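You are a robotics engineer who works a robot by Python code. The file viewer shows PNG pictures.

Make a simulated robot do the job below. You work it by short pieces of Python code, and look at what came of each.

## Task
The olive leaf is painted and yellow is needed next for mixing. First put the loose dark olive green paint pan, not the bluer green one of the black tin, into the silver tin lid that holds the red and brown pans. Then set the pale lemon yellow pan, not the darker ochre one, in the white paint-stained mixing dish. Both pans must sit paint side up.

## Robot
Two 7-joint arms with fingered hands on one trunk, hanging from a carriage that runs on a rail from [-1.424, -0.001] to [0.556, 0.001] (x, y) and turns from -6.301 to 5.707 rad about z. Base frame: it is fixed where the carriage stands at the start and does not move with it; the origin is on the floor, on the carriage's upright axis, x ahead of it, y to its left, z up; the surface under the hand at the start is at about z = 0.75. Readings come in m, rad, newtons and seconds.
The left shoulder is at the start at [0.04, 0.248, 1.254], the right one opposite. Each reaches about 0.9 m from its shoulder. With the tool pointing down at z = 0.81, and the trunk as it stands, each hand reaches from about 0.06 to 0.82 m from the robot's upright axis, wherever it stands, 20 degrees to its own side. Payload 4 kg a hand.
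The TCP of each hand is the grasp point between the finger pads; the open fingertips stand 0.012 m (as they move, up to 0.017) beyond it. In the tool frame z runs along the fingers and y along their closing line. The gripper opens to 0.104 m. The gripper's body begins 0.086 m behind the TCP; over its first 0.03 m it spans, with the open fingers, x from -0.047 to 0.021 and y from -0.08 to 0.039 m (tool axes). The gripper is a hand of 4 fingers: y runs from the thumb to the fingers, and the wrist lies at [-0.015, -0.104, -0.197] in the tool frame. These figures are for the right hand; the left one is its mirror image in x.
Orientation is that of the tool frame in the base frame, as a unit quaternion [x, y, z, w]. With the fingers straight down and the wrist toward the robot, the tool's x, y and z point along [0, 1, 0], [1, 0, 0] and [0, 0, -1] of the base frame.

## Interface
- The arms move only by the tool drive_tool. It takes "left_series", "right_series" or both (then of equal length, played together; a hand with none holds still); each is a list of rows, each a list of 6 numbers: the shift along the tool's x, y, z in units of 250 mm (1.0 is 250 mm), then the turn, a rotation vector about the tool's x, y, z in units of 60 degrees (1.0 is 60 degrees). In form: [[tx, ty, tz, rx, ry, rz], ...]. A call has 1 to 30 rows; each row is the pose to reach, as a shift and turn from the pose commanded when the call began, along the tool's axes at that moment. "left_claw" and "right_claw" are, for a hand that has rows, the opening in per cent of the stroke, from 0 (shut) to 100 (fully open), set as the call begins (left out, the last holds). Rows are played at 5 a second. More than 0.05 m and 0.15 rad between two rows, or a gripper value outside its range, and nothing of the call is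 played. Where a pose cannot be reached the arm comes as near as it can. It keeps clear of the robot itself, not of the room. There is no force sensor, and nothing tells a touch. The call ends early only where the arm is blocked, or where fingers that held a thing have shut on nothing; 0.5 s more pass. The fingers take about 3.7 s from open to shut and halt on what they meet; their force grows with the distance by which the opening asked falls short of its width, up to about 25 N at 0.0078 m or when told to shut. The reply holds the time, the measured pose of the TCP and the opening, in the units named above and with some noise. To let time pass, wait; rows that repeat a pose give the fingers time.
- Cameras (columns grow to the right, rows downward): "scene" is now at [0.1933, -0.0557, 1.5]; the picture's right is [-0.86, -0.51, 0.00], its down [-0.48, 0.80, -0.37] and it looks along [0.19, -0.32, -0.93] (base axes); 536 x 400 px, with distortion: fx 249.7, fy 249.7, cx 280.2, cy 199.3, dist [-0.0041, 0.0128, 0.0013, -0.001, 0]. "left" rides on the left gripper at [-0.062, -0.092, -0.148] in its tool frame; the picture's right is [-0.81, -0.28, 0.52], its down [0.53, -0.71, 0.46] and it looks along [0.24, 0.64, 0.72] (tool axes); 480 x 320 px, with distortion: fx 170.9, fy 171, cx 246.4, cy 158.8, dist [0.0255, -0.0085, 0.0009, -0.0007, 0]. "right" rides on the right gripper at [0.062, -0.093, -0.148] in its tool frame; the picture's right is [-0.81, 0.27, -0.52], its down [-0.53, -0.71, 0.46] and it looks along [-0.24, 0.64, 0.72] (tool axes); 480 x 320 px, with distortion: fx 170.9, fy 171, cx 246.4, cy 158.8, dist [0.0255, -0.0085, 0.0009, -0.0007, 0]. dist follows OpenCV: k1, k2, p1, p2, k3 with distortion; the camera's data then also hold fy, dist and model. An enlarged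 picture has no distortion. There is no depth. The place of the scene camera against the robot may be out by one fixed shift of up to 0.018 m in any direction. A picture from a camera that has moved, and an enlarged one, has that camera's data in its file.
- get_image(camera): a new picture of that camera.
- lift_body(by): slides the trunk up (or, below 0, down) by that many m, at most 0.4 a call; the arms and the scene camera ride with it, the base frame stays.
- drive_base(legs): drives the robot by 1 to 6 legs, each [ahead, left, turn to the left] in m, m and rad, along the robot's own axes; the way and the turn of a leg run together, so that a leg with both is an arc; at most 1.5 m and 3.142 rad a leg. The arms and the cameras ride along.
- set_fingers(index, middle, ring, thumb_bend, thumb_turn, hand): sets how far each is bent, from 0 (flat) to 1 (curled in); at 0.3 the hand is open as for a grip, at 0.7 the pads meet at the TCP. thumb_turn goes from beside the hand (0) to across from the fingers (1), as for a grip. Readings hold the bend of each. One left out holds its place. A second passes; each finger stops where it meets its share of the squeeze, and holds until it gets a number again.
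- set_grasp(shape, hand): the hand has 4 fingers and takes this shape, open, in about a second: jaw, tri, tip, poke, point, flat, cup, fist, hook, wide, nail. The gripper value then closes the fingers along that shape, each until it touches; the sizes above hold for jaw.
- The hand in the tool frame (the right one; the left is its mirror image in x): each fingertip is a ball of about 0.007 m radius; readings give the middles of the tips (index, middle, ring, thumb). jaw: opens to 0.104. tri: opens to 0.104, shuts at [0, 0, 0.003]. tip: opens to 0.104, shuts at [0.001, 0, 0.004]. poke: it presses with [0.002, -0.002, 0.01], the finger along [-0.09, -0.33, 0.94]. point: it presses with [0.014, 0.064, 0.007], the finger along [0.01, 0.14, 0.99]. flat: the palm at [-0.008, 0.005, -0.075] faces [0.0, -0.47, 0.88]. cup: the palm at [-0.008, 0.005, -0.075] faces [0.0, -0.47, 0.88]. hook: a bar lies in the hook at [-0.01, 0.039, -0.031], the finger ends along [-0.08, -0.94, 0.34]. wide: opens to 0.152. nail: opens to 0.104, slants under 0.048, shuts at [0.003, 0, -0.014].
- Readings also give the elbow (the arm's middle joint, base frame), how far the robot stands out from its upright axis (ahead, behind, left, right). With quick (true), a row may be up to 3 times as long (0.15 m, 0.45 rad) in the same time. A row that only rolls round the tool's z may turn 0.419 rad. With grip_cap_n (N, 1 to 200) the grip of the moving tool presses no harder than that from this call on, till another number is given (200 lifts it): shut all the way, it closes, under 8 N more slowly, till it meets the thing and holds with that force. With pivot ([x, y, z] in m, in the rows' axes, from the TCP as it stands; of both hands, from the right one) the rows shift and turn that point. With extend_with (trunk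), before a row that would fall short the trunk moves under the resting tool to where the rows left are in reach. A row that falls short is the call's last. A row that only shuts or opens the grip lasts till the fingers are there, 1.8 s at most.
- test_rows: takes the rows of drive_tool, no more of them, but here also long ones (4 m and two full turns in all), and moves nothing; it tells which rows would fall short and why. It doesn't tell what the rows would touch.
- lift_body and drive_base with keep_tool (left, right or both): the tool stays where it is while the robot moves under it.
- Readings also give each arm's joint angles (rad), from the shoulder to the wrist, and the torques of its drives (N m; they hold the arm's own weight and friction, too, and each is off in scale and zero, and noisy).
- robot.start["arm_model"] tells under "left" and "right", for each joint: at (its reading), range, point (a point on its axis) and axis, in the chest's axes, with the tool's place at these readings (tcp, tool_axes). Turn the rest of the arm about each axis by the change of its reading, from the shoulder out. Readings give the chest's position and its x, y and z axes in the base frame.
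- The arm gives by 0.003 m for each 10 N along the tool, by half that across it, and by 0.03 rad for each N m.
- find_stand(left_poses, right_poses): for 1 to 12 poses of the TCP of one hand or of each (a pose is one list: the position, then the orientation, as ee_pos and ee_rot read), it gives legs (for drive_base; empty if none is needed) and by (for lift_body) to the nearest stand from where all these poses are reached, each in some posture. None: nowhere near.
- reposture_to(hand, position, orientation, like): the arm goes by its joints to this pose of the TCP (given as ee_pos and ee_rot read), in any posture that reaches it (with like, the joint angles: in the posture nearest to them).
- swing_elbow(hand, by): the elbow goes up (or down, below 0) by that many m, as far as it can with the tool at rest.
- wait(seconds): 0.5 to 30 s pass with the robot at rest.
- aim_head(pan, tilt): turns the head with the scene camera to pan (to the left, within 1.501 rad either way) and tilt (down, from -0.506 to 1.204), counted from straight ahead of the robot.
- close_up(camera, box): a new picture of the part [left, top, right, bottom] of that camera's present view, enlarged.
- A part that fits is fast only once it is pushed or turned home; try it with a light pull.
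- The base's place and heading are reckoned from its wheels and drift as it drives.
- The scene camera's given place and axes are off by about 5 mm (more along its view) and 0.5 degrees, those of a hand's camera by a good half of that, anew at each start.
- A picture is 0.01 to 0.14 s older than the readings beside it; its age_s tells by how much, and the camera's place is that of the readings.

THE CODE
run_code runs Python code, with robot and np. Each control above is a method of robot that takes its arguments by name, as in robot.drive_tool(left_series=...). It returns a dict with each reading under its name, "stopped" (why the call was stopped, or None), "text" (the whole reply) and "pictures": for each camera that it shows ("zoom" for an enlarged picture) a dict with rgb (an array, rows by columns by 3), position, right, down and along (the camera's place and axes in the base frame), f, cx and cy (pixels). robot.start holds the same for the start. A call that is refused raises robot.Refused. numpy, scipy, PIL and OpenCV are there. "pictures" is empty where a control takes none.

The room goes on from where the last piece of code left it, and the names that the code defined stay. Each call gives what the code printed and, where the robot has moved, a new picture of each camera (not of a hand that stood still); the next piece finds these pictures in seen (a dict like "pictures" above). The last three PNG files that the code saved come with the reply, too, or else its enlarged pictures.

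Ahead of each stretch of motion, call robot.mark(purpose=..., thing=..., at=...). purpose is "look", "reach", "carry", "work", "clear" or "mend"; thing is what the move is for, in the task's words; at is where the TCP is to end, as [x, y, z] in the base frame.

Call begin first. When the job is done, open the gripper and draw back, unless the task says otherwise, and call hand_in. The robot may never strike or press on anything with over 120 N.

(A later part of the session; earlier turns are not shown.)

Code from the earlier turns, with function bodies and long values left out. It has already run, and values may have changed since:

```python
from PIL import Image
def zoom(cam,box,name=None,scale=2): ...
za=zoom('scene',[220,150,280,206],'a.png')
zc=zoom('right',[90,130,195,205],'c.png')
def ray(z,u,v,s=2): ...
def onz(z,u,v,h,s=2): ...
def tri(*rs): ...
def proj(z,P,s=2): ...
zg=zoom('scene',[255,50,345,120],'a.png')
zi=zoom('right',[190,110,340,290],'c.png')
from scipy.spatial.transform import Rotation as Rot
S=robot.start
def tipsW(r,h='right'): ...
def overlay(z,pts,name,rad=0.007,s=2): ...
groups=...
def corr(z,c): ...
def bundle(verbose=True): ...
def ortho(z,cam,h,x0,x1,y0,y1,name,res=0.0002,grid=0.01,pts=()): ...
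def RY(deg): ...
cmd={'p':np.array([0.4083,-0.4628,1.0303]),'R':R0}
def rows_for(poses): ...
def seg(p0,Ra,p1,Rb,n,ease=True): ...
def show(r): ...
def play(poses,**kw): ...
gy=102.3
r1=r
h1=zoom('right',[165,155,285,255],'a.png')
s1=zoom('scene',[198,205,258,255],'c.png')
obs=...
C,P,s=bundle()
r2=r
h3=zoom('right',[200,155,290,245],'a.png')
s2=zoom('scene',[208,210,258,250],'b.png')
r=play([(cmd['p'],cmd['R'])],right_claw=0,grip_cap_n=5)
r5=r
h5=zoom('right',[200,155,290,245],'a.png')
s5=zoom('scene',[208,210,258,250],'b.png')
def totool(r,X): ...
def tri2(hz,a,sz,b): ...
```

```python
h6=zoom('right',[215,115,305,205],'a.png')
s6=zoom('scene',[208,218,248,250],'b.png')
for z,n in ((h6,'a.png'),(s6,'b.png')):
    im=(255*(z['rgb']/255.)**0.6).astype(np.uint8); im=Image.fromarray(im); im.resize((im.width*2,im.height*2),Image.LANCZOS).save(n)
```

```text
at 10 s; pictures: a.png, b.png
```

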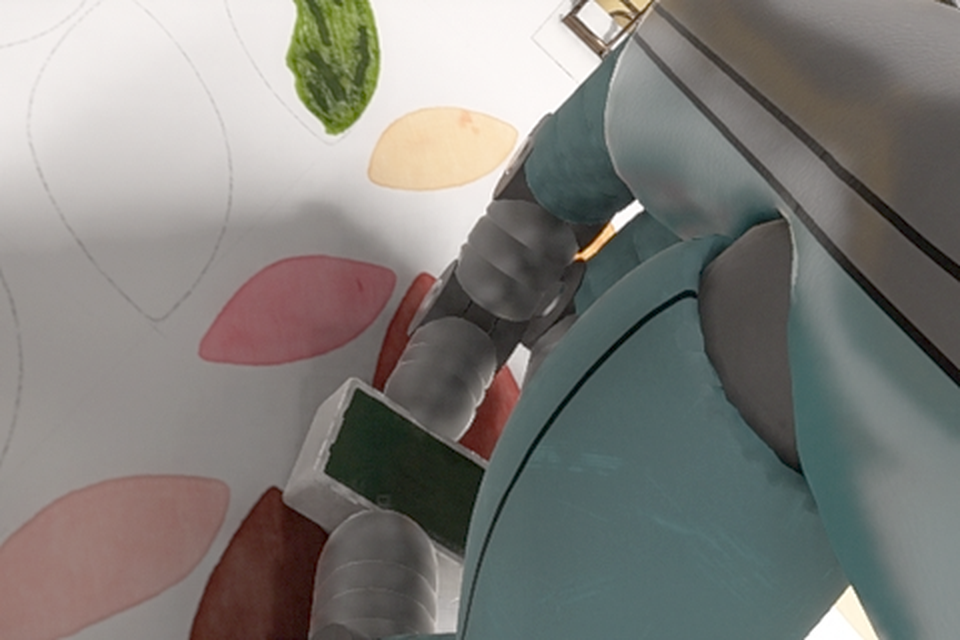

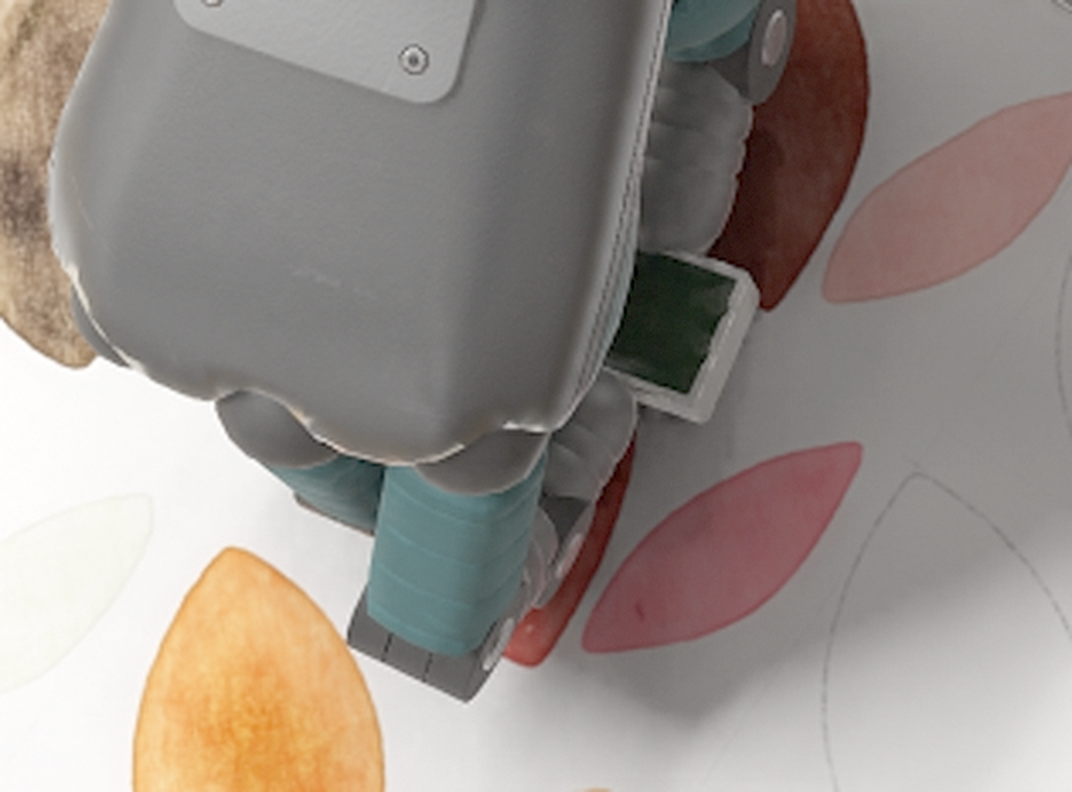

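```python
for nm,a,b in [('dip',(427,304),(568,556)),('pip',(516,165),(497,644))]:
    x,e=tri2(h6,a,s6,b); print(nm,totool(r5,x),np.array(e))
```

```text
dip [ 0.0089  0.0287 -0.014 ] [0.0002 0.0002]
pip [ 0.0104  0.044  -0.0342] [0.0002 0.0002]
at 10 s; pictures: none, as the robot has not moved
```

```python
ZF=0.7583; ZT=0.7683; ZR=0.7655
pans={'beige':(0.5112,-0.2588,-1.5),'dark':(0.505,-0.279,-1),'yellow':(0.5068,-0.299,1),'brown':(0.505,-0.324,-10),'red':(0.506,-0.3555,-10),'black':(0.4615,-0.3238,88.5),'black2':(0.458,-0.3755,87)}
def sdbox(X,c,half,yaw):
    q=np.abs(Rot.from_euler('z',-yaw,degrees=True).apply(X-c))-half
    return np.linalg.norm(np.maximum(q,0),axis=1)+np.minimum(q.max(1),0)
def sdrim(X):
    q=np.abs(Rot.from_euler('z',0.5,degrees=True).apply(X-[0.486,-0.3253,0])[:,:2])-[0.0445-0.009,0.0825-0.009]
    d=np.linalg.norm(np.maximum(q,0),axis=1)+np.minimum(q.max(1),0)-0.009
    return np.hypot(np.maximum(np.abs(d)-0.0012,0),np.maximum(X[:,2]-ZR,0))
def chain(pts,n=6): 
    pts=np.array(pts); return np.concatenate([np.linspace(pts[i],pts[i+1],n) for i in range(len(pts)-1)])
F=np.concatenate([chain([[0.003,0.013+o,-0.0142,0.007],[0.002,0.029+o,-0.015,0.007],[0.002,0.044+o,-0.034,0.008]]) for o in (0,0.004)]+[chain([[0.003,-0.016-o,-0.0146,0.0075],[0.0015,-0.039-o,-0.0212,0.0085],[0.0,-0.04-o,-0.05,0.010]]) for o in (0,0.004)])
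pc=np.array([0.0021,-0.0017,-0.0075])  # pan bottom centre, tool frame
PC=np.array([[a,b,c] for a in (-.015,0,.015) for b in (-.009,.009) for c in (0,-0.01)])+pc
def pose(x,y,h,yaw,tilt):
    R=RY(yaw)*Rot.from_euler('x',-tilt,degrees=True)   # tilt>0: index side up
    return np.array([x,y,ZF+h])-R.apply(pc),R
def clear(x,y,h,yaw,tilt):
    p,R=pose(x,y,h,yaw,tilt); X=p+R.apply(F[:,:3]); Y=p+R.apply(PC)
    o={k:(sdbox(X,[v[0],v[1],ZF+0.005],[.015,.009,.005],v[2])-F[:,3]).min() for k,v in pans.items()}
    o['rim']=(sdrim(X)-F[:,3]).min(); o['floor']=(X[:,2]-F[:,3]).min()-ZF+0.002
    o['pan']=min([sdbox(Y,[v[0],v[1],ZF+0.005],[.015,.009,.005],v[2]).min() for v in pans.values()]+[sdrim(Y).min()])-0.002
    return o
from scipy.optimize import differential_evolution
for h in (0.001,0.002,0.003,0.004,0.005):
  for ymin in (-0.276,-0.280):
    s_=differential_evolution(lambda v:-min(clear(v[0],v[1],h,v[2],v[3]).values()),[(0.46,0.476),(ymin,-0.26),(80,130),(-5,16)],seed=0,maxiter=25,popsize=8,polish=False)
    print(h,s_.x,-s_.fun)
print((RY(100)*Rot.from_euler('x',-10,degrees=True)).apply([0,1,0]))
```

```text
0.001 [  0.4635  -0.2755 116.0731   8.8086] -0.00028761563289647456
0.001 [  0.4706  -0.2773 104.7397   8.8717] -0.000307219535718219
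0.002 [  0.4703  -0.2738 105.2277   9.6383] 0.00041211737799741726
0.002 [  0.4687  -0.2738 107.5373   9.5487] 0.0004482835496078183
0.003 [  0.465   -0.2713 112.6913  10.2497] 0.0012304316969379264
0.003 [  0.4639  -0.271  114.3928   9.9103] 0.0013445173940412874
0.004 [  0.4644  -0.2678 112.4062  11.1277] 0.0019321650352582525
0.004 [  0.466   -0.2677 110.2665  11.2842] 0.0018818667885752687
0.005 [  0.4649  -0.2639 110.6158  12.7859] 0.002374013562487785
0.005 [  0.4653  -0.2634 110.246   12.6568] 0.0023734768174306147
[-0.171   0.9698  0.1736]
at 10 s; pictures: none, as the robot has not moved
```

```python
pp,Rp=pose(0.4665,-0.272,0.002,110,9)
robot.mark(purpose='carry',thing='dark olive green paint pan, into the silver tin lid',at=[float(a) for a in pp])
p0=cmd['p'].copy(); Ra=cmd['R']
ps=[(p0+[0,0,0.008*i],Ra) for i in (1,2,3)]
ph=pp+[0,0,0.018]
mid=seg(ps[-1][0],Ra,ph,Rp,9)
mid=[(p+[0,0,0.014*np.sin(np.pi*(i+1)/9)],R) for i,(p,R) in enumerate(mid)]
r=play(ps+mid); r6=r
def zb_(cam,box,name,g=0.7):
    z=zoom(cam,box); im=(255*(z['rgb']/255.)**g).astype(np.uint8); im=Image.fromarray(im); im.resize((im.width*2,im.height*2),Image.LANCZOS).save(name); return z
h7=zb_('right',[165,145,315,285],'a.png')
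h8=zb_('right',[200,155,290,245],'b.png')
s7=zb_('scene',[215,165,275,210],'c.png')
```

```text
stopped None t 13.3
right_ee_pos [0.4682, -0.2679, 0.7713]
right_ee_rot [-0.174, 0.982, 0.077, -0.014]
right_gripper_width 0.0124
right_bend [0.73, 1.0, 1.0, 0.5, 1.0]
right_fingertips [[0.0029, 0.0126, -0.0128], [-0.0088, -0.0027, -0.0577], [-0.0251, -0.0046, -0.0648], [0.0028, -0.0161, -0.0146]]
right_joint angles [0.565, 0.735, -0.775, 1.204, 1.735, -1.473, -1.81]
right_joint torques [18.76, 10.93, 5.15, 3.06, 0.34, -0.17, 0.24]
right_elbow [0.1956, -0.4471, 1.0502]
chest position [-0.0, 0.0009, 1.2535]
cmd [ 0.4675 -0.2686  0.7712] err [0.0007 0.0007 0.0001] roterr [-0.0007  0.0005  0.0017]
tipsW [[ 0.4619 -0.2591  0.7859]
 [ 0.4805 -0.2758  0.8279]
 [ 0.4968 -0.273   0.8346]
 [ 0.4718 -0.2859  0.7832]]
at 13 s; pictures: scene, right, a.png, b.png, c.png
```

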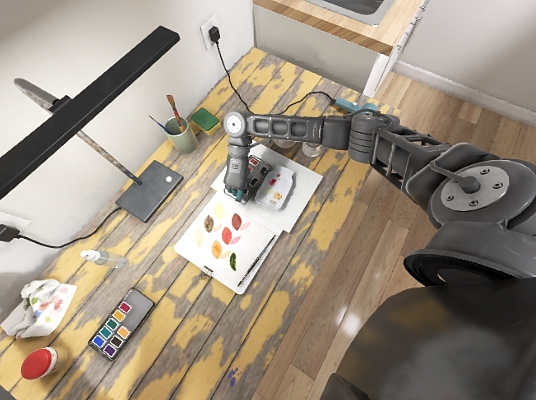

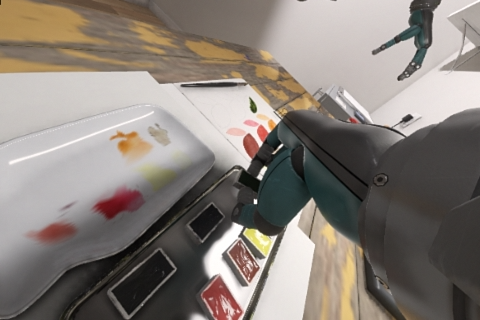

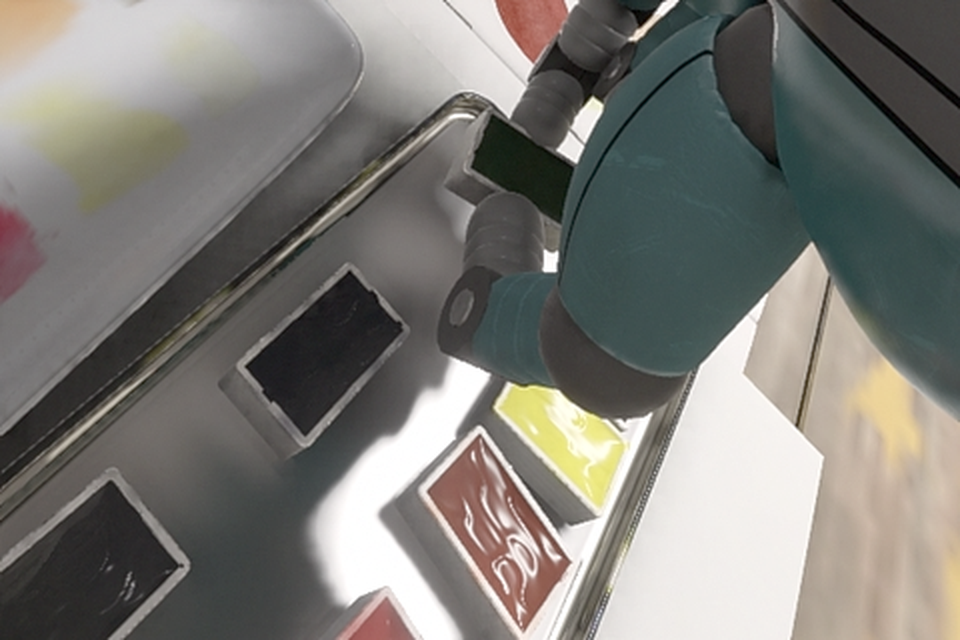

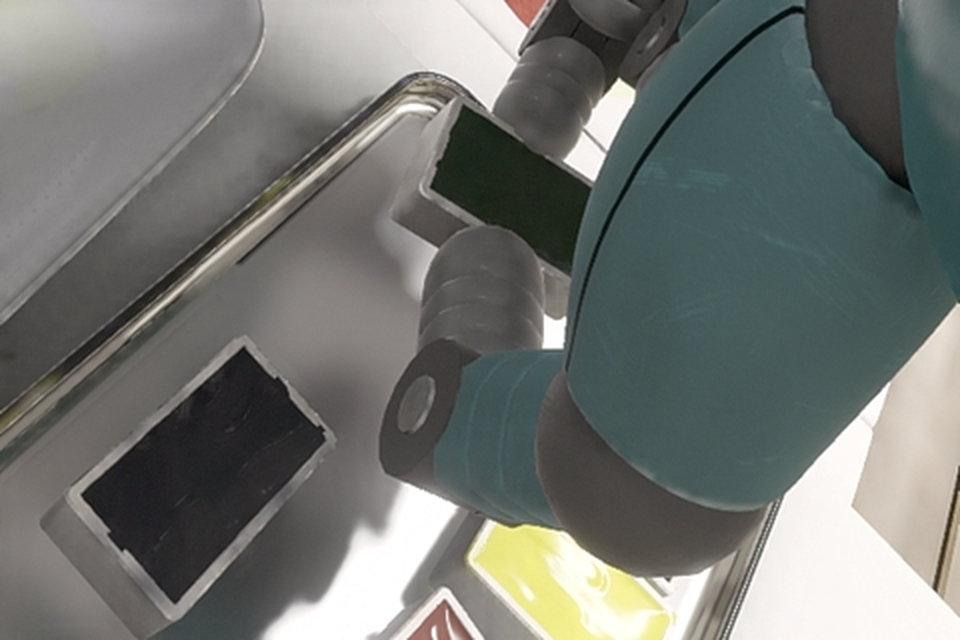

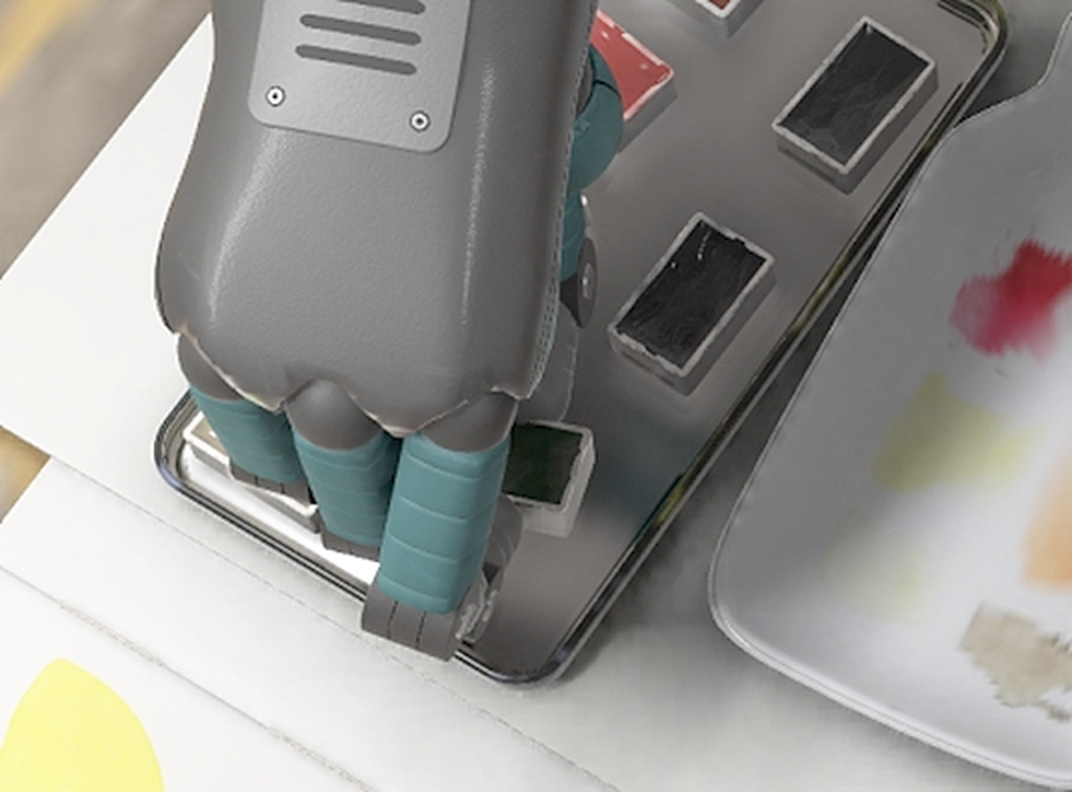

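```python
for k,a,b,c in [('k1',(244,335),(679,378),(359,397)),('k2',(337,440),(609,328),(411,344)),('k3',(176,621),(699,212),(516,405)),('k4',(64,495),(775,260),(467,459))]:
    obs+=[('right',h8,k,*a,4),('scene',s7,k,*b,3),('right',zc,k,*c,3)]
obs+=[('right',h7,'y2',492,408,3),('right',h7,'y1',600,517,3)]
for k,a,b in [('n3',(480,425),(456,426)),('n2',(419,491),(506,373)),('n4',(575,563),(365,350))]:
    obs+=[('right',h7,k,*a,3),('scene',za,k,*b,3)]
groups['pantop'][0].extend(['k1','k2','k3','k4','n2','n3','n4'])
C,P,s=bundle(False)
for k in groups['pantop'][0]+groups['gtop'][0]: print(k,P[k])
for nm,a,b in [('g2',(420,190),(589,426)),('g3',(458,96),(563,510)),('knuckle',(416,404),(588,282)),('g2 bottom',(389,219),(596,450))]:
    x,e=tri2(h8,a,s7,b); print(nm,x,totool(r6,x),np.array(e))
ortho(h7,'right',P['k1'][2],0.42,0.56,-0.40,-0.22,'a.png')
ortho(za,'scene',P['k1'][2],0.42,0.56,-0.40,-0.22,'b.png')
h9=zb_('right',[228,215,298,275],'c.png',g=1.0)
```

```text
cost 19.4998766170707 129 max 2.1330814593130185
{'scene': array([-0.0042, -0.0123, -0.0099, -0.0033, -0.0005, -0.0031]), 'right': array([ 0.0002,  0.0037,  0.0001,  0.0001, -0.0039,  0.0018]), 'left': array([-0.0006, -0.002 , -0.0032,  0.0037,  0.0021,  0.0005])}
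{'pantop': (np.float64(0.7679), np.float64(0.0008)), 'gtop': (np.float64(0.7671), np.float64(0.0011)), 'page': (np.float64(0.7573), np.float64(0.0013)), 'btop': (np.float64(0.7652), np.float64(0.0027))}
y1 [ 0.5215 -0.3073  0.7678]
y2 [ 0.4922 -0.3081  0.7678]
y3 [ 0.4919 -0.2905  0.7679]
y4 [ 0.5216 -0.2899  0.768 ]
r1 [ 0.5159 -0.3964  0.7679]
r2 [ 0.4869 -0.3936  0.7679]
r3 [ 0.4878 -0.3762  0.7679]
r4 [ 0.5177 -0.3793  0.7679]
b1 [ 0.5252 -0.2681  0.7679]
b2 [ 0.4956 -0.267   0.7679]
b3 [ 0.4967 -0.2495  0.7678]
b4 [ 0.5261 -0.2504  0.7679]
k1 [ 0.4534 -0.3083  0.7677]
k2 [ 0.4706 -0.3095  0.768 ]
k3 [ 0.4695 -0.3386  0.7679]
k4 [ 0.4517 -0.3378  0.7677]
n2 [ 0.4891 -0.33    0.768 ]
n3 [ 0.4918 -0.3126  0.7679]
n4 [ 0.5208 -0.3179  0.7679]
g1 [ 0.4473 -0.1549  0.7671]
g2 [ 0.4187 -0.1614  0.7671]
g3 [ 0.4149 -0.1441  0.7671]
g4 [ 0.4437 -0.1379  0.7673]
g2 [ 0.4561 -0.2857  0.7852] [ 0.0175 -0.0103 -0.0157] [0.0005 0.0005]
g3 [ 0.4505 -0.2691  0.7867] [ 0.017   0.0073 -0.0144] [0.0003 0.0003]
knuckle [ 0.4728 -0.3098  0.7848] [ 0.0101 -0.0383 -0.0198] [0.0002 0.0002]
g2 bottom [ 0.4558 -0.2851  0.7762] [ 0.0175 -0.011  -0.0067] [0.0001 0.0001]
at 13 s; pictures: a.png, b.png, c.png
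```

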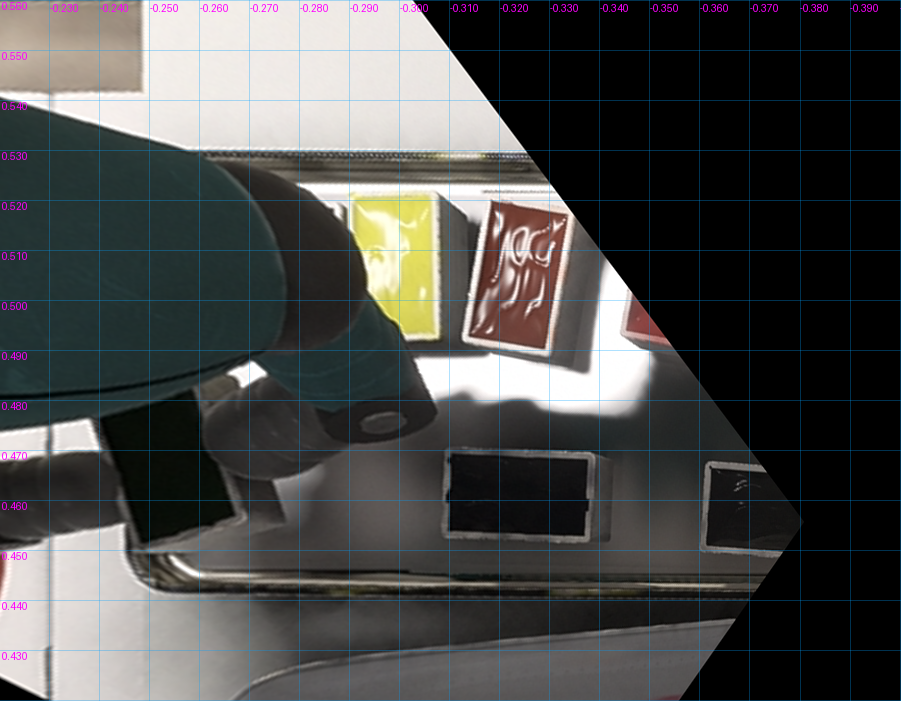

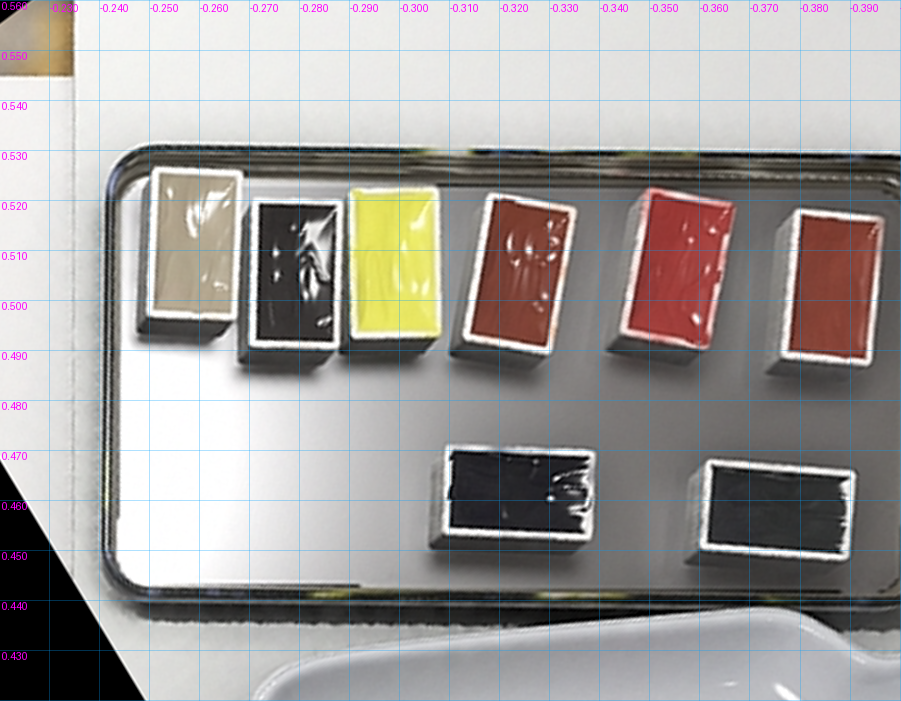

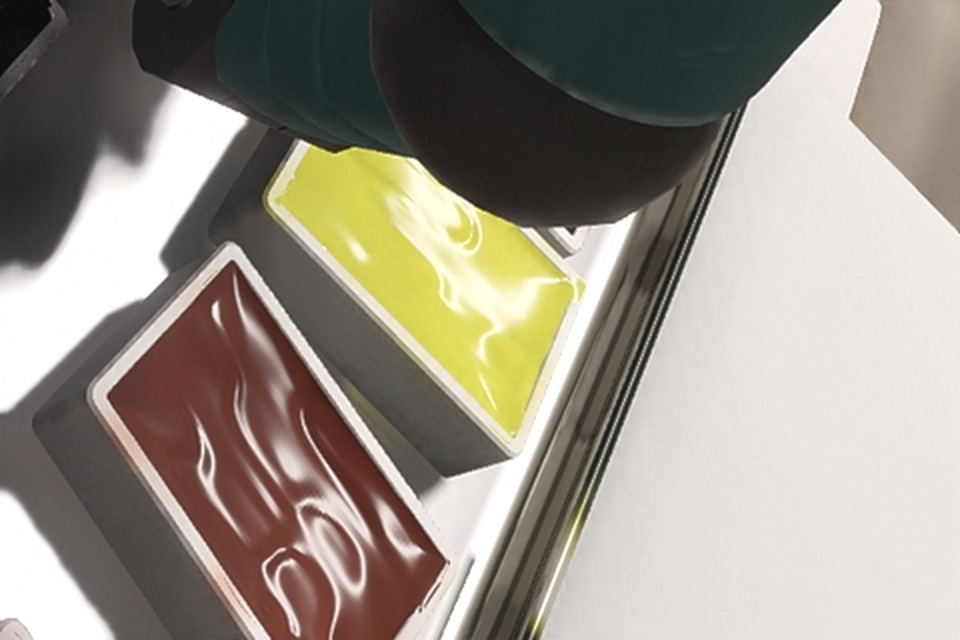

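```python
r=play(seg(cmd['p'],cmd['R'],cmd['p']+[0.0003,0.0005,-0.0168],cmd['R'],4)); r7=r
h10=zb_('right',[200,155,290,245],'a.png')
s10=zb_('scene',[215,165,275,210],'b.png')
```

```text
stopped None t 14.5
right_ee_pos [0.4679, -0.2691, 0.7539]
right_ee_rot [-0.173, 0.982, 0.076, -0.014]
right_gripper_width 0.013
right_bend [0.73, 1.0, 1.0, 0.5, 1.0]
right_fingertips [[0.003, 0.0124, -0.0139], [-0.0088, -0.0027, -0.0577], [-0.0251, -0.0046, -0.0648], [0.0028, -0.0161, -0.0146]]
right_joint angles [0.564, 0.709, -0.782, 1.152, 1.721, -1.464, -1.845]
right_joint torques [17.85, 10.39, 4.95, 3.13, 0.31, -0.15, 0.2]
right_elbow [0.1985, -0.4396, 1.0461]
chest position [-0.0001, 0.0007, 1.2535]
cmd [ 0.4678 -0.2681  0.7544] err [ 0.0001 -0.001  -0.0005] roterr [-0.0027  0.0003 -0.0002]
tipsW [[ 0.4616 -0.2606  0.7695]
 [ 0.4802 -0.2769  0.8105]
 [ 0.4965 -0.2741  0.8172]
 [ 0.4715 -0.2871  0.7658]]
at 15 s; pictures: scene, right, a.png, b.png
```

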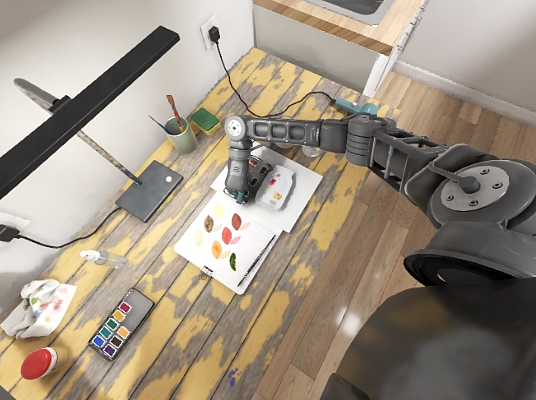

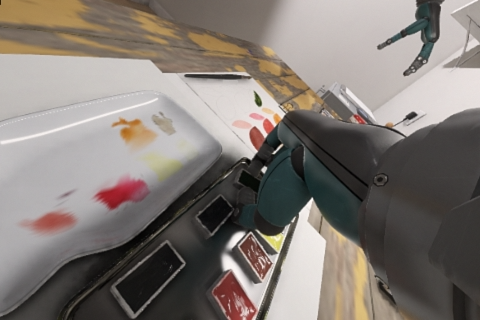

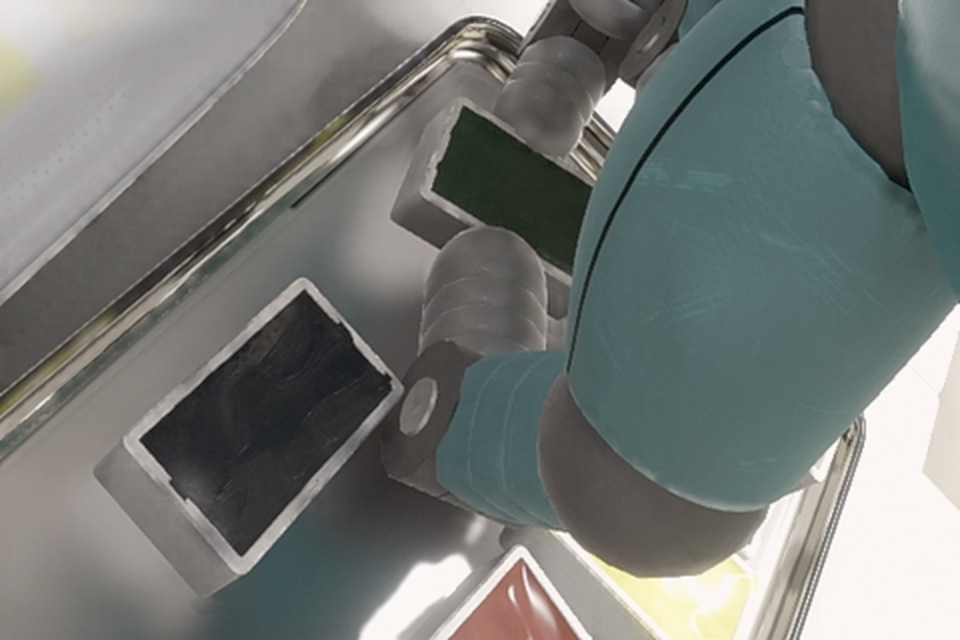

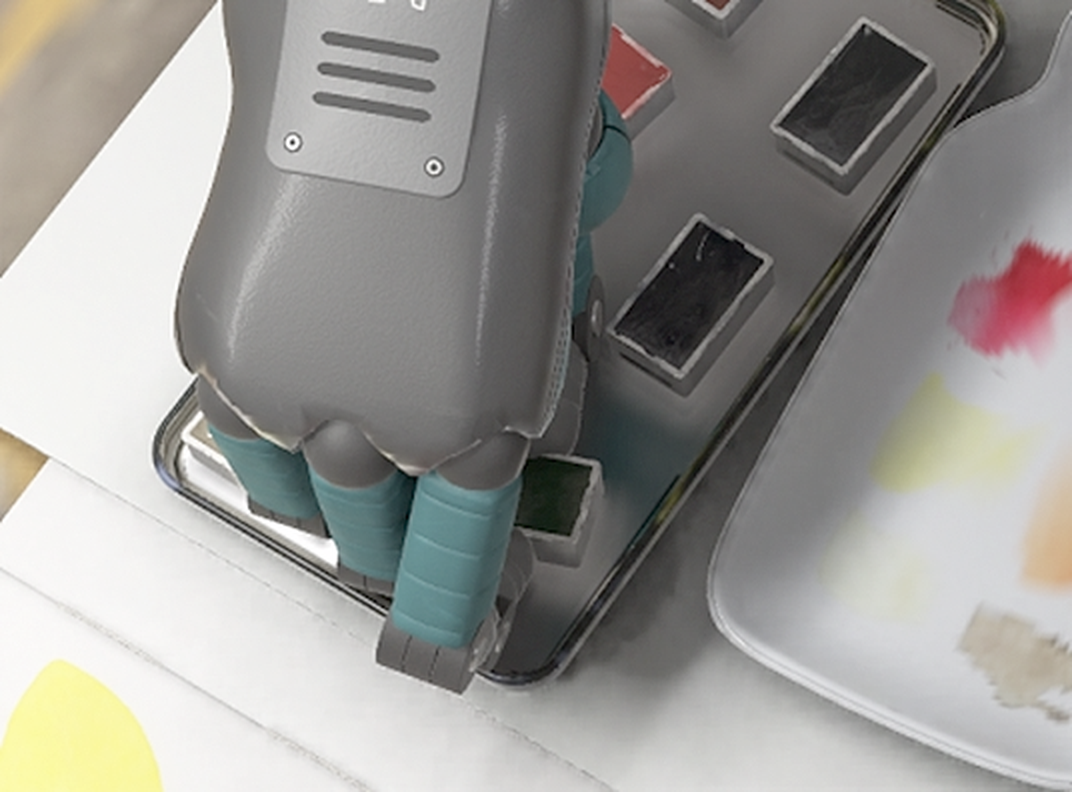

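```python
robot.mark(purpose='clear',thing='dark olive green paint pan',at=[float(cmd['p'][0]),float(cmd['p'][1]),0.80])
r=play([(cmd['p'],cmd['R'])],right_claw=23); r8=r
h11=zb_('right',[200,155,290,245],'a.png')
s11=zb_('scene',[215,165,275,210],'b.png')
```

```text
stopped None t 15.6
right_ee_pos [0.468, -0.269, 0.7543]
right_ee_rot [-0.173, 0.982, 0.075, -0.014]
right_gripper_width 0.0252
right_bend [0.72, 1.0, 1.0, 0.5, 1.0]
right_fingertips [[0.0019, 0.0181, -0.0137], [-0.0088, -0.0027, -0.0577], [-0.0251, -0.0046, -0.0648], [0.002, -0.0209, -0.0152]]
right_joint angles [0.564, 0.71, -0.782, 1.155, 1.721, -1.463, -1.843]
right_joint torques [18.2, 9.96, 4.96, 2.61, 0.21, -0.2, 0.12]
right_elbow [0.1978, -0.4441, 1.0431]
chest position [-0.0, 0.0008, 1.2535]
cmd [ 0.4678 -0.2681  0.7544] err [ 0.0002 -0.0009 -0.0001] roterr [-0.0046 -0.     -0.0002]
tipsW [[ 0.4608 -0.2548  0.7706]
 [ 0.4803 -0.2767  0.8109]
 [ 0.4966 -0.2739  0.8176]
 [ 0.474  -0.2913  0.7661]]
at 16 s; pictures: scene, right, a.png, b.png
```

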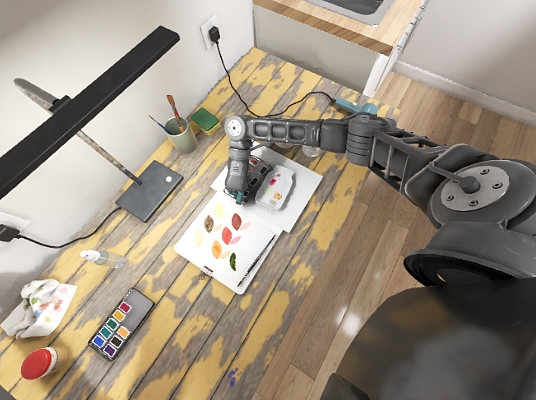

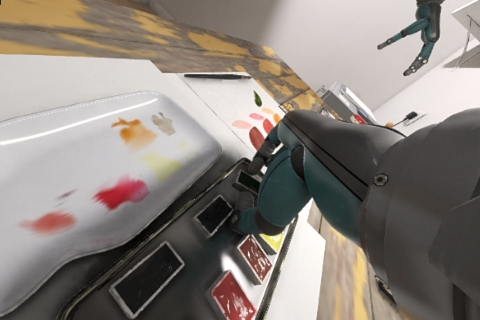

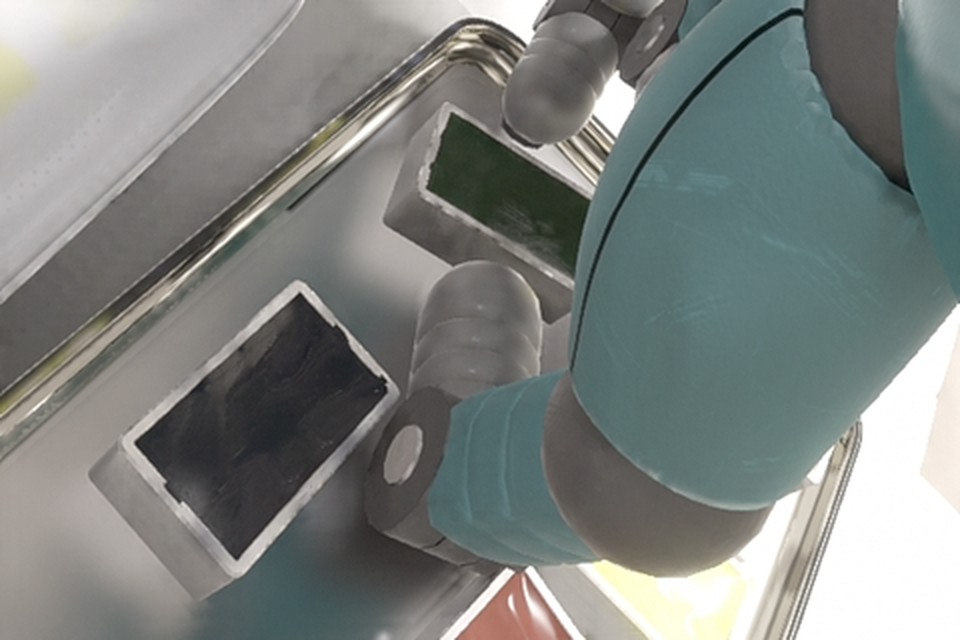

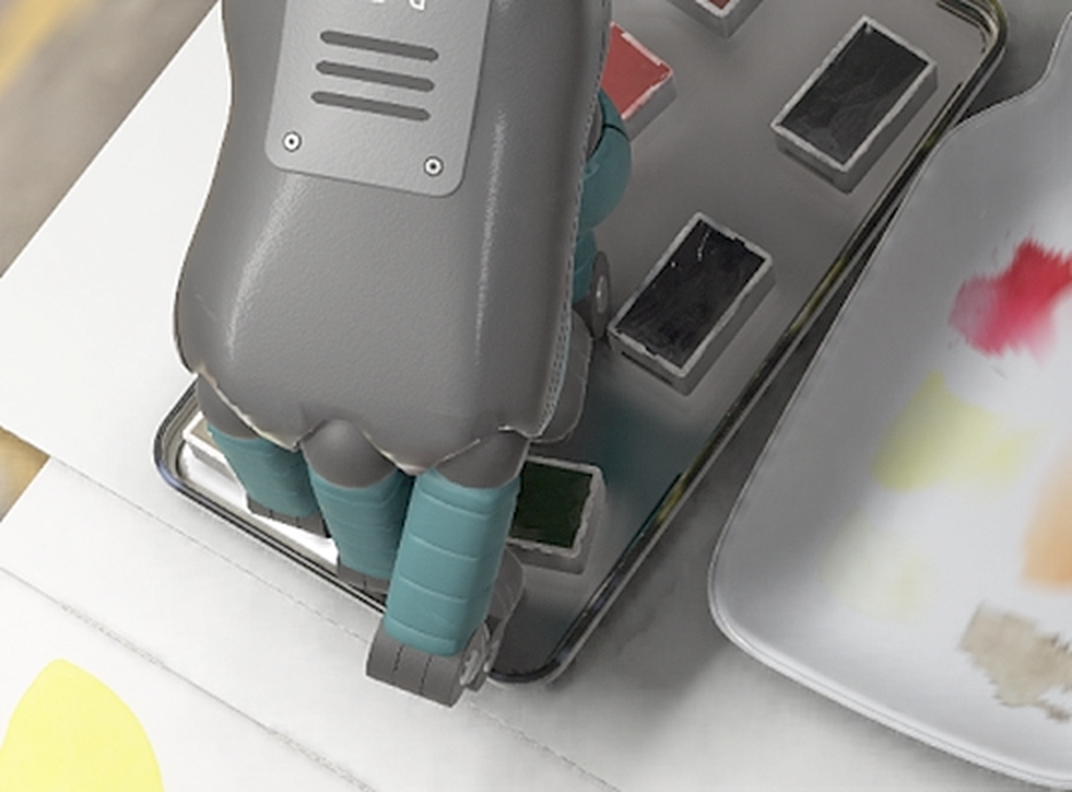

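```python
p0=cmd['p'].copy(); Ra=cmd['R']
ps=[(p0+[0,0,0.006],Ra),(p0+[0,0,0.018],Ra)]+seg(p0+[0,0,0.018],Ra,[0.472,-0.271,0.805],RY(104)*Rot.from_euler('x',-5,degrees=True),2,ease=False)
r=play(ps)
Y=np.mean([P[k] for k in ['y1','y2','y3','y4']],0); print(Y)
robot.mark(purpose='reach',thing='pale lemon yellow pan',at=[0.501,float(Y[1]),0.770])
r=robot.set_grasp(shape='tip',hand='right'); show(r)
ps=seg(cmd['p'],cmd['R'],[0.503,Y[1]-0.001,0.790],RY(1),17)
t=robot.test_rows(right_series=rows_for(ps)); print(t['text'])
if 'every row is in reach' in t['text']:
    r=play(ps,right_claw=38); r9=r
    h12=zb_('right',[190,140,310,250],'a.png')
    s12=zb_('scene',[215,160,275,205],'b.png')
```

```text
stopped None t 16.9
right_ee_pos [0.4716, -0.2721, 0.8044]
right_ee_rot [-0.122, 0.991, 0.045, -0.005]
right_gripper_width 0.0243
right_bend [0.71, 0.93, 0.95, 0.5, 1.0]
right_fingertips [[0.0017, 0.0185, -0.014], [-0.0086, -0.0033, -0.048], [-0.025, -0.0063, -0.0553], [0.002, -0.0198, -0.0148]]
right_joint angles [0.538, 0.82, -0.737, 1.384, 1.703, -1.407, -1.614]
right_joint torques [17.13, 10.73, 5.62, 3.24, 0.33, -0.06, 0.23]
right_elbow [0.1797, -0.4708, 1.0642]
chest position [-0.0001, 0.0008, 1.2534]
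cmd [ 0.472 -0.271  0.805] err [-0.0004 -0.0011 -0.0006] roterr [ 0.0035 -0.0002  0.0006]
tipsW [[ 0.4658 -0.2559  0.82  ]
 [ 0.4817 -0.2774  0.8519]
 [ 0.4985 -0.277   0.8589]
 [ 0.4748 -0.293   0.8173]]
[ 0.5068 -0.2989  0.7679]
stopped None t 17.8
right_ee_pos [0.4717, -0.2718, 0.8043]
right_ee_rot [-0.122, 0.992, 0.044, -0.005]
right_gripper_width 0.0924
right_bend [0.31, 0.93, 0.95, 0.34, 0.98]
right_fingertips [[-0.0004, 0.0582, 0.0014], [-0.0082, -0.003, -0.0472], [-0.025, -0.0063, -0.0553], [0.0017, -0.0586, 0.0026]]
right_joint angles [0.538, 0.819, -0.737, 1.386, 1.702, -1.407, -1.613]
right_joint torques [18.15, 10.61, 5.86, 2.85, 0.39, -0.16, 0.17]
right_elbow [0.1797, -0.4708, 1.0642]
chest position [-0.0001, 0.0008, 1.2535]
cmd [ 0.472 -0.271  0.805] err [-0.0003 -0.0008 -0.0007] roterr [ 0.0014 -0.0005  0.0004]
tipsW [[ 0.458  -0.2153  0.8081]
 [ 0.4814 -0.2768  0.8511]
 [ 0.4986 -0.2766  0.8588]
 [ 0.4841 -0.3286  0.7965]]
every row is in reach
right fingertips at the last pose, as now bent (base frame): [[0.561, -0.299, 0.788], [0.5, -0.309, 0.837], [0.497, -0.325, 0.846], [0.444, -0.301, 0.788]]
stopped None t 21.6
right_ee_pos [0.5021, -0.3004, 0.7892]
right_ee_rot [0.7, 0.714, 0.002, -0.001]
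right_gripper_width 0.0402
right_bend [0.55, 0.93, 0.95, 0.54, 1.0]
right_fingertips [[-0.0002, 0.0272, 0.0039], [-0.0078, -0.0039, -0.0462], [-0.0254, -0.0073, -0.0548], [0.0, -0.0266, 0.0033]]
right_joint angles [0.106, 0.859, -0.511, 1.866, 0.407, -0.953, 0.674]
right_joint torques [12.73, 12.83, 5.45, 3.99, -0.37, 0.23, 0.22]
right_elbow [0.091, -0.4847, 1.0347]
chest position [-0.0002, 0.0009, 1.2539]
cmd [ 0.503  -0.2999  0.79  ] err [-0.0009 -0.0005 -0.0008] roterr [ 0.0043 -0.0014  0.0023]
tipsW [[ 0.5293 -0.3     0.7853]
 [ 0.4983 -0.3085  0.8354]
 [ 0.4952 -0.3262  0.8439]
 [ 0.4755 -0.3009  0.7859]]
at 22 s; pictures: scene, right, a.png, b.png
```

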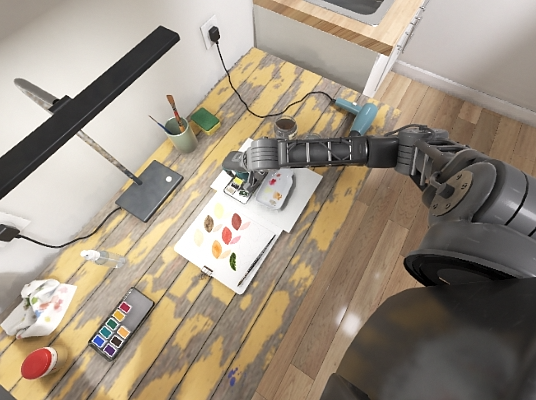

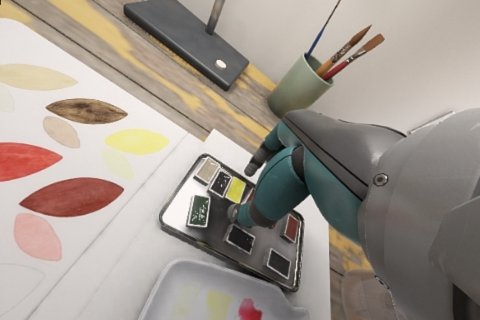

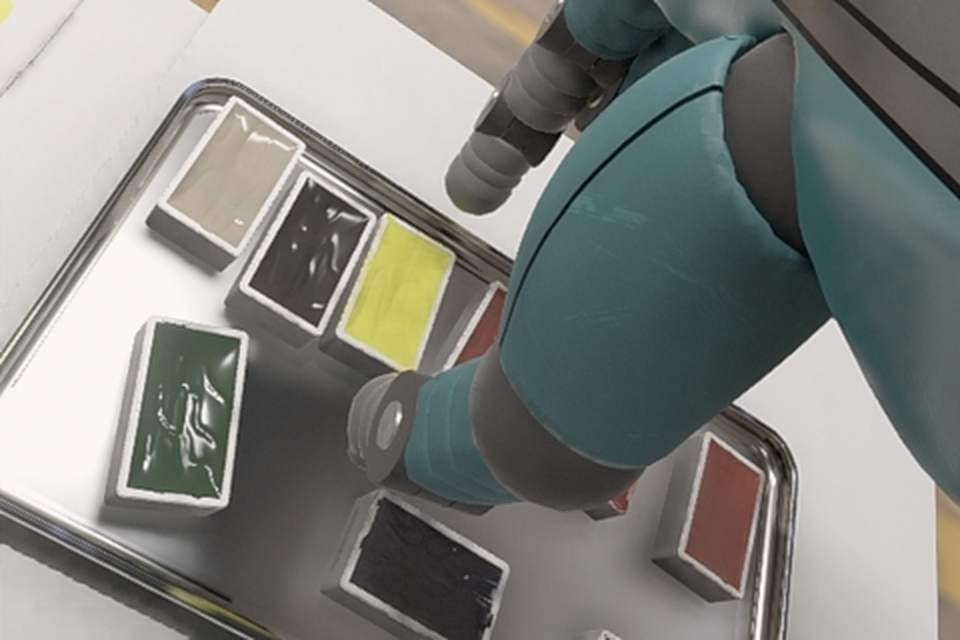

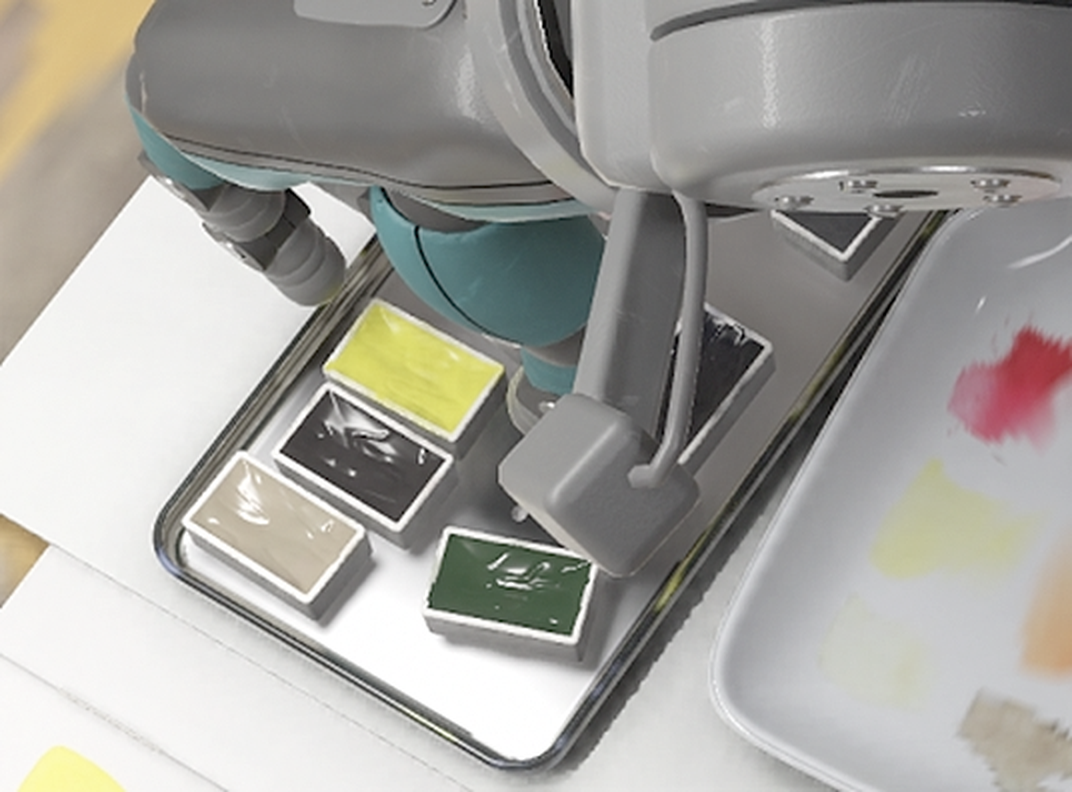

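```python
T9=tipsW(r9)
for nm,a,b in [('y1',(456,255),(376,297)),('y3',(335,333),(453,441)),('y4',(384,212),(322,368)),('idx',(478,180),(310,270)),('b3',(157,204),(307,602)),('b2',(236,254),(367,533)),('gA',(150,316),(425,611)),('gB',(249,333),(446,527)),('gD',(115,494),(578,644)),('dip',(489,108),(222,240))]:
    x,e=tri2(h12,a,s12,b); print(nm,x,totool(r9,x),np.array(e),P.get(nm))
print(T9[0],T9[3])
# far rim outer edge: planes from three views
def edge(z,cam,uv):
    for h in (0.762,0.764,0.766): print('  ',h,onz(corr(z,C[cam]),*uv,h))
h13=zb_('right',[222,150,272,200],'a.png',g=0.9)
ortho(h13,'right',0.7644,0.49,0.55,-0.33,-0.25,'b.png',res=0.0001,grid=0.005)
ortho(h12,'right',0.7644,0.43,0.55,-0.36,-0.23,'c1.png',res=0.0002,grid=0.01)
ortho(s12,'scene',0.7644,0.43,0.55,-0.36,-0.23,'c2.png',res=0.0002,grid=0.01)
a=np.hstack([np.array(Image.open('c1.png')),np.array(Image.open('c2.png'))]); 
import os; os.remove('c1.png'); os.remove('c2.png'); Image.fromarray(a).save('c.png')
```

```text
y1 [ 0.5227 -0.3078  0.7666] [-0.0079  0.0204  0.0226] [0.0002 0.0002] [ 0.5215 -0.3073  0.7678]
y3 [ 0.4922 -0.2899  0.7685] [ 0.0107 -0.0097  0.0208] [0.0003 0.0003] [ 0.4919 -0.2905  0.7679]
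y4 [ 0.523  -0.2901  0.7658] [0.0098 0.0211 0.0235] [0.0006 0.0006] [ 0.5216 -0.2899  0.768 ]
idx [ 0.5287 -0.3     0.7845] [-0.0002  0.0266  0.0048] [0.0003 0.0003] None
b3 [ 0.4971 -0.2495  0.7671] [ 0.0509 -0.004   0.0223] [0.0002 0.0002] [ 0.4967 -0.2495  0.7678]
b2 [ 0.4946 -0.2659  0.7704] [ 0.0346 -0.0069  0.0189] [0.0001 0.0001] [ 0.4956 -0.267   0.7679]
gA [ 0.4758 -0.2581  0.7721] [ 0.0428 -0.0254  0.0173] [0. 0.] None
gB [ 0.4833 -0.2748  0.7691] [ 0.0258 -0.0184  0.0202] [0.0001 0.0001] None
gD [ 0.4491 -0.2675  0.7701] [ 0.0339 -0.0523  0.0191] [0.0004 0.0004] None
dip [ 0.5458 -0.2964  0.7855] [0.0032 0.0438 0.0038] [0.0004 0.0004] None
[ 0.5293 -0.3     0.7853] [ 0.4755 -0.3009  0.7859]
at 22 s; pictures: a.png, b.png, c.png
```

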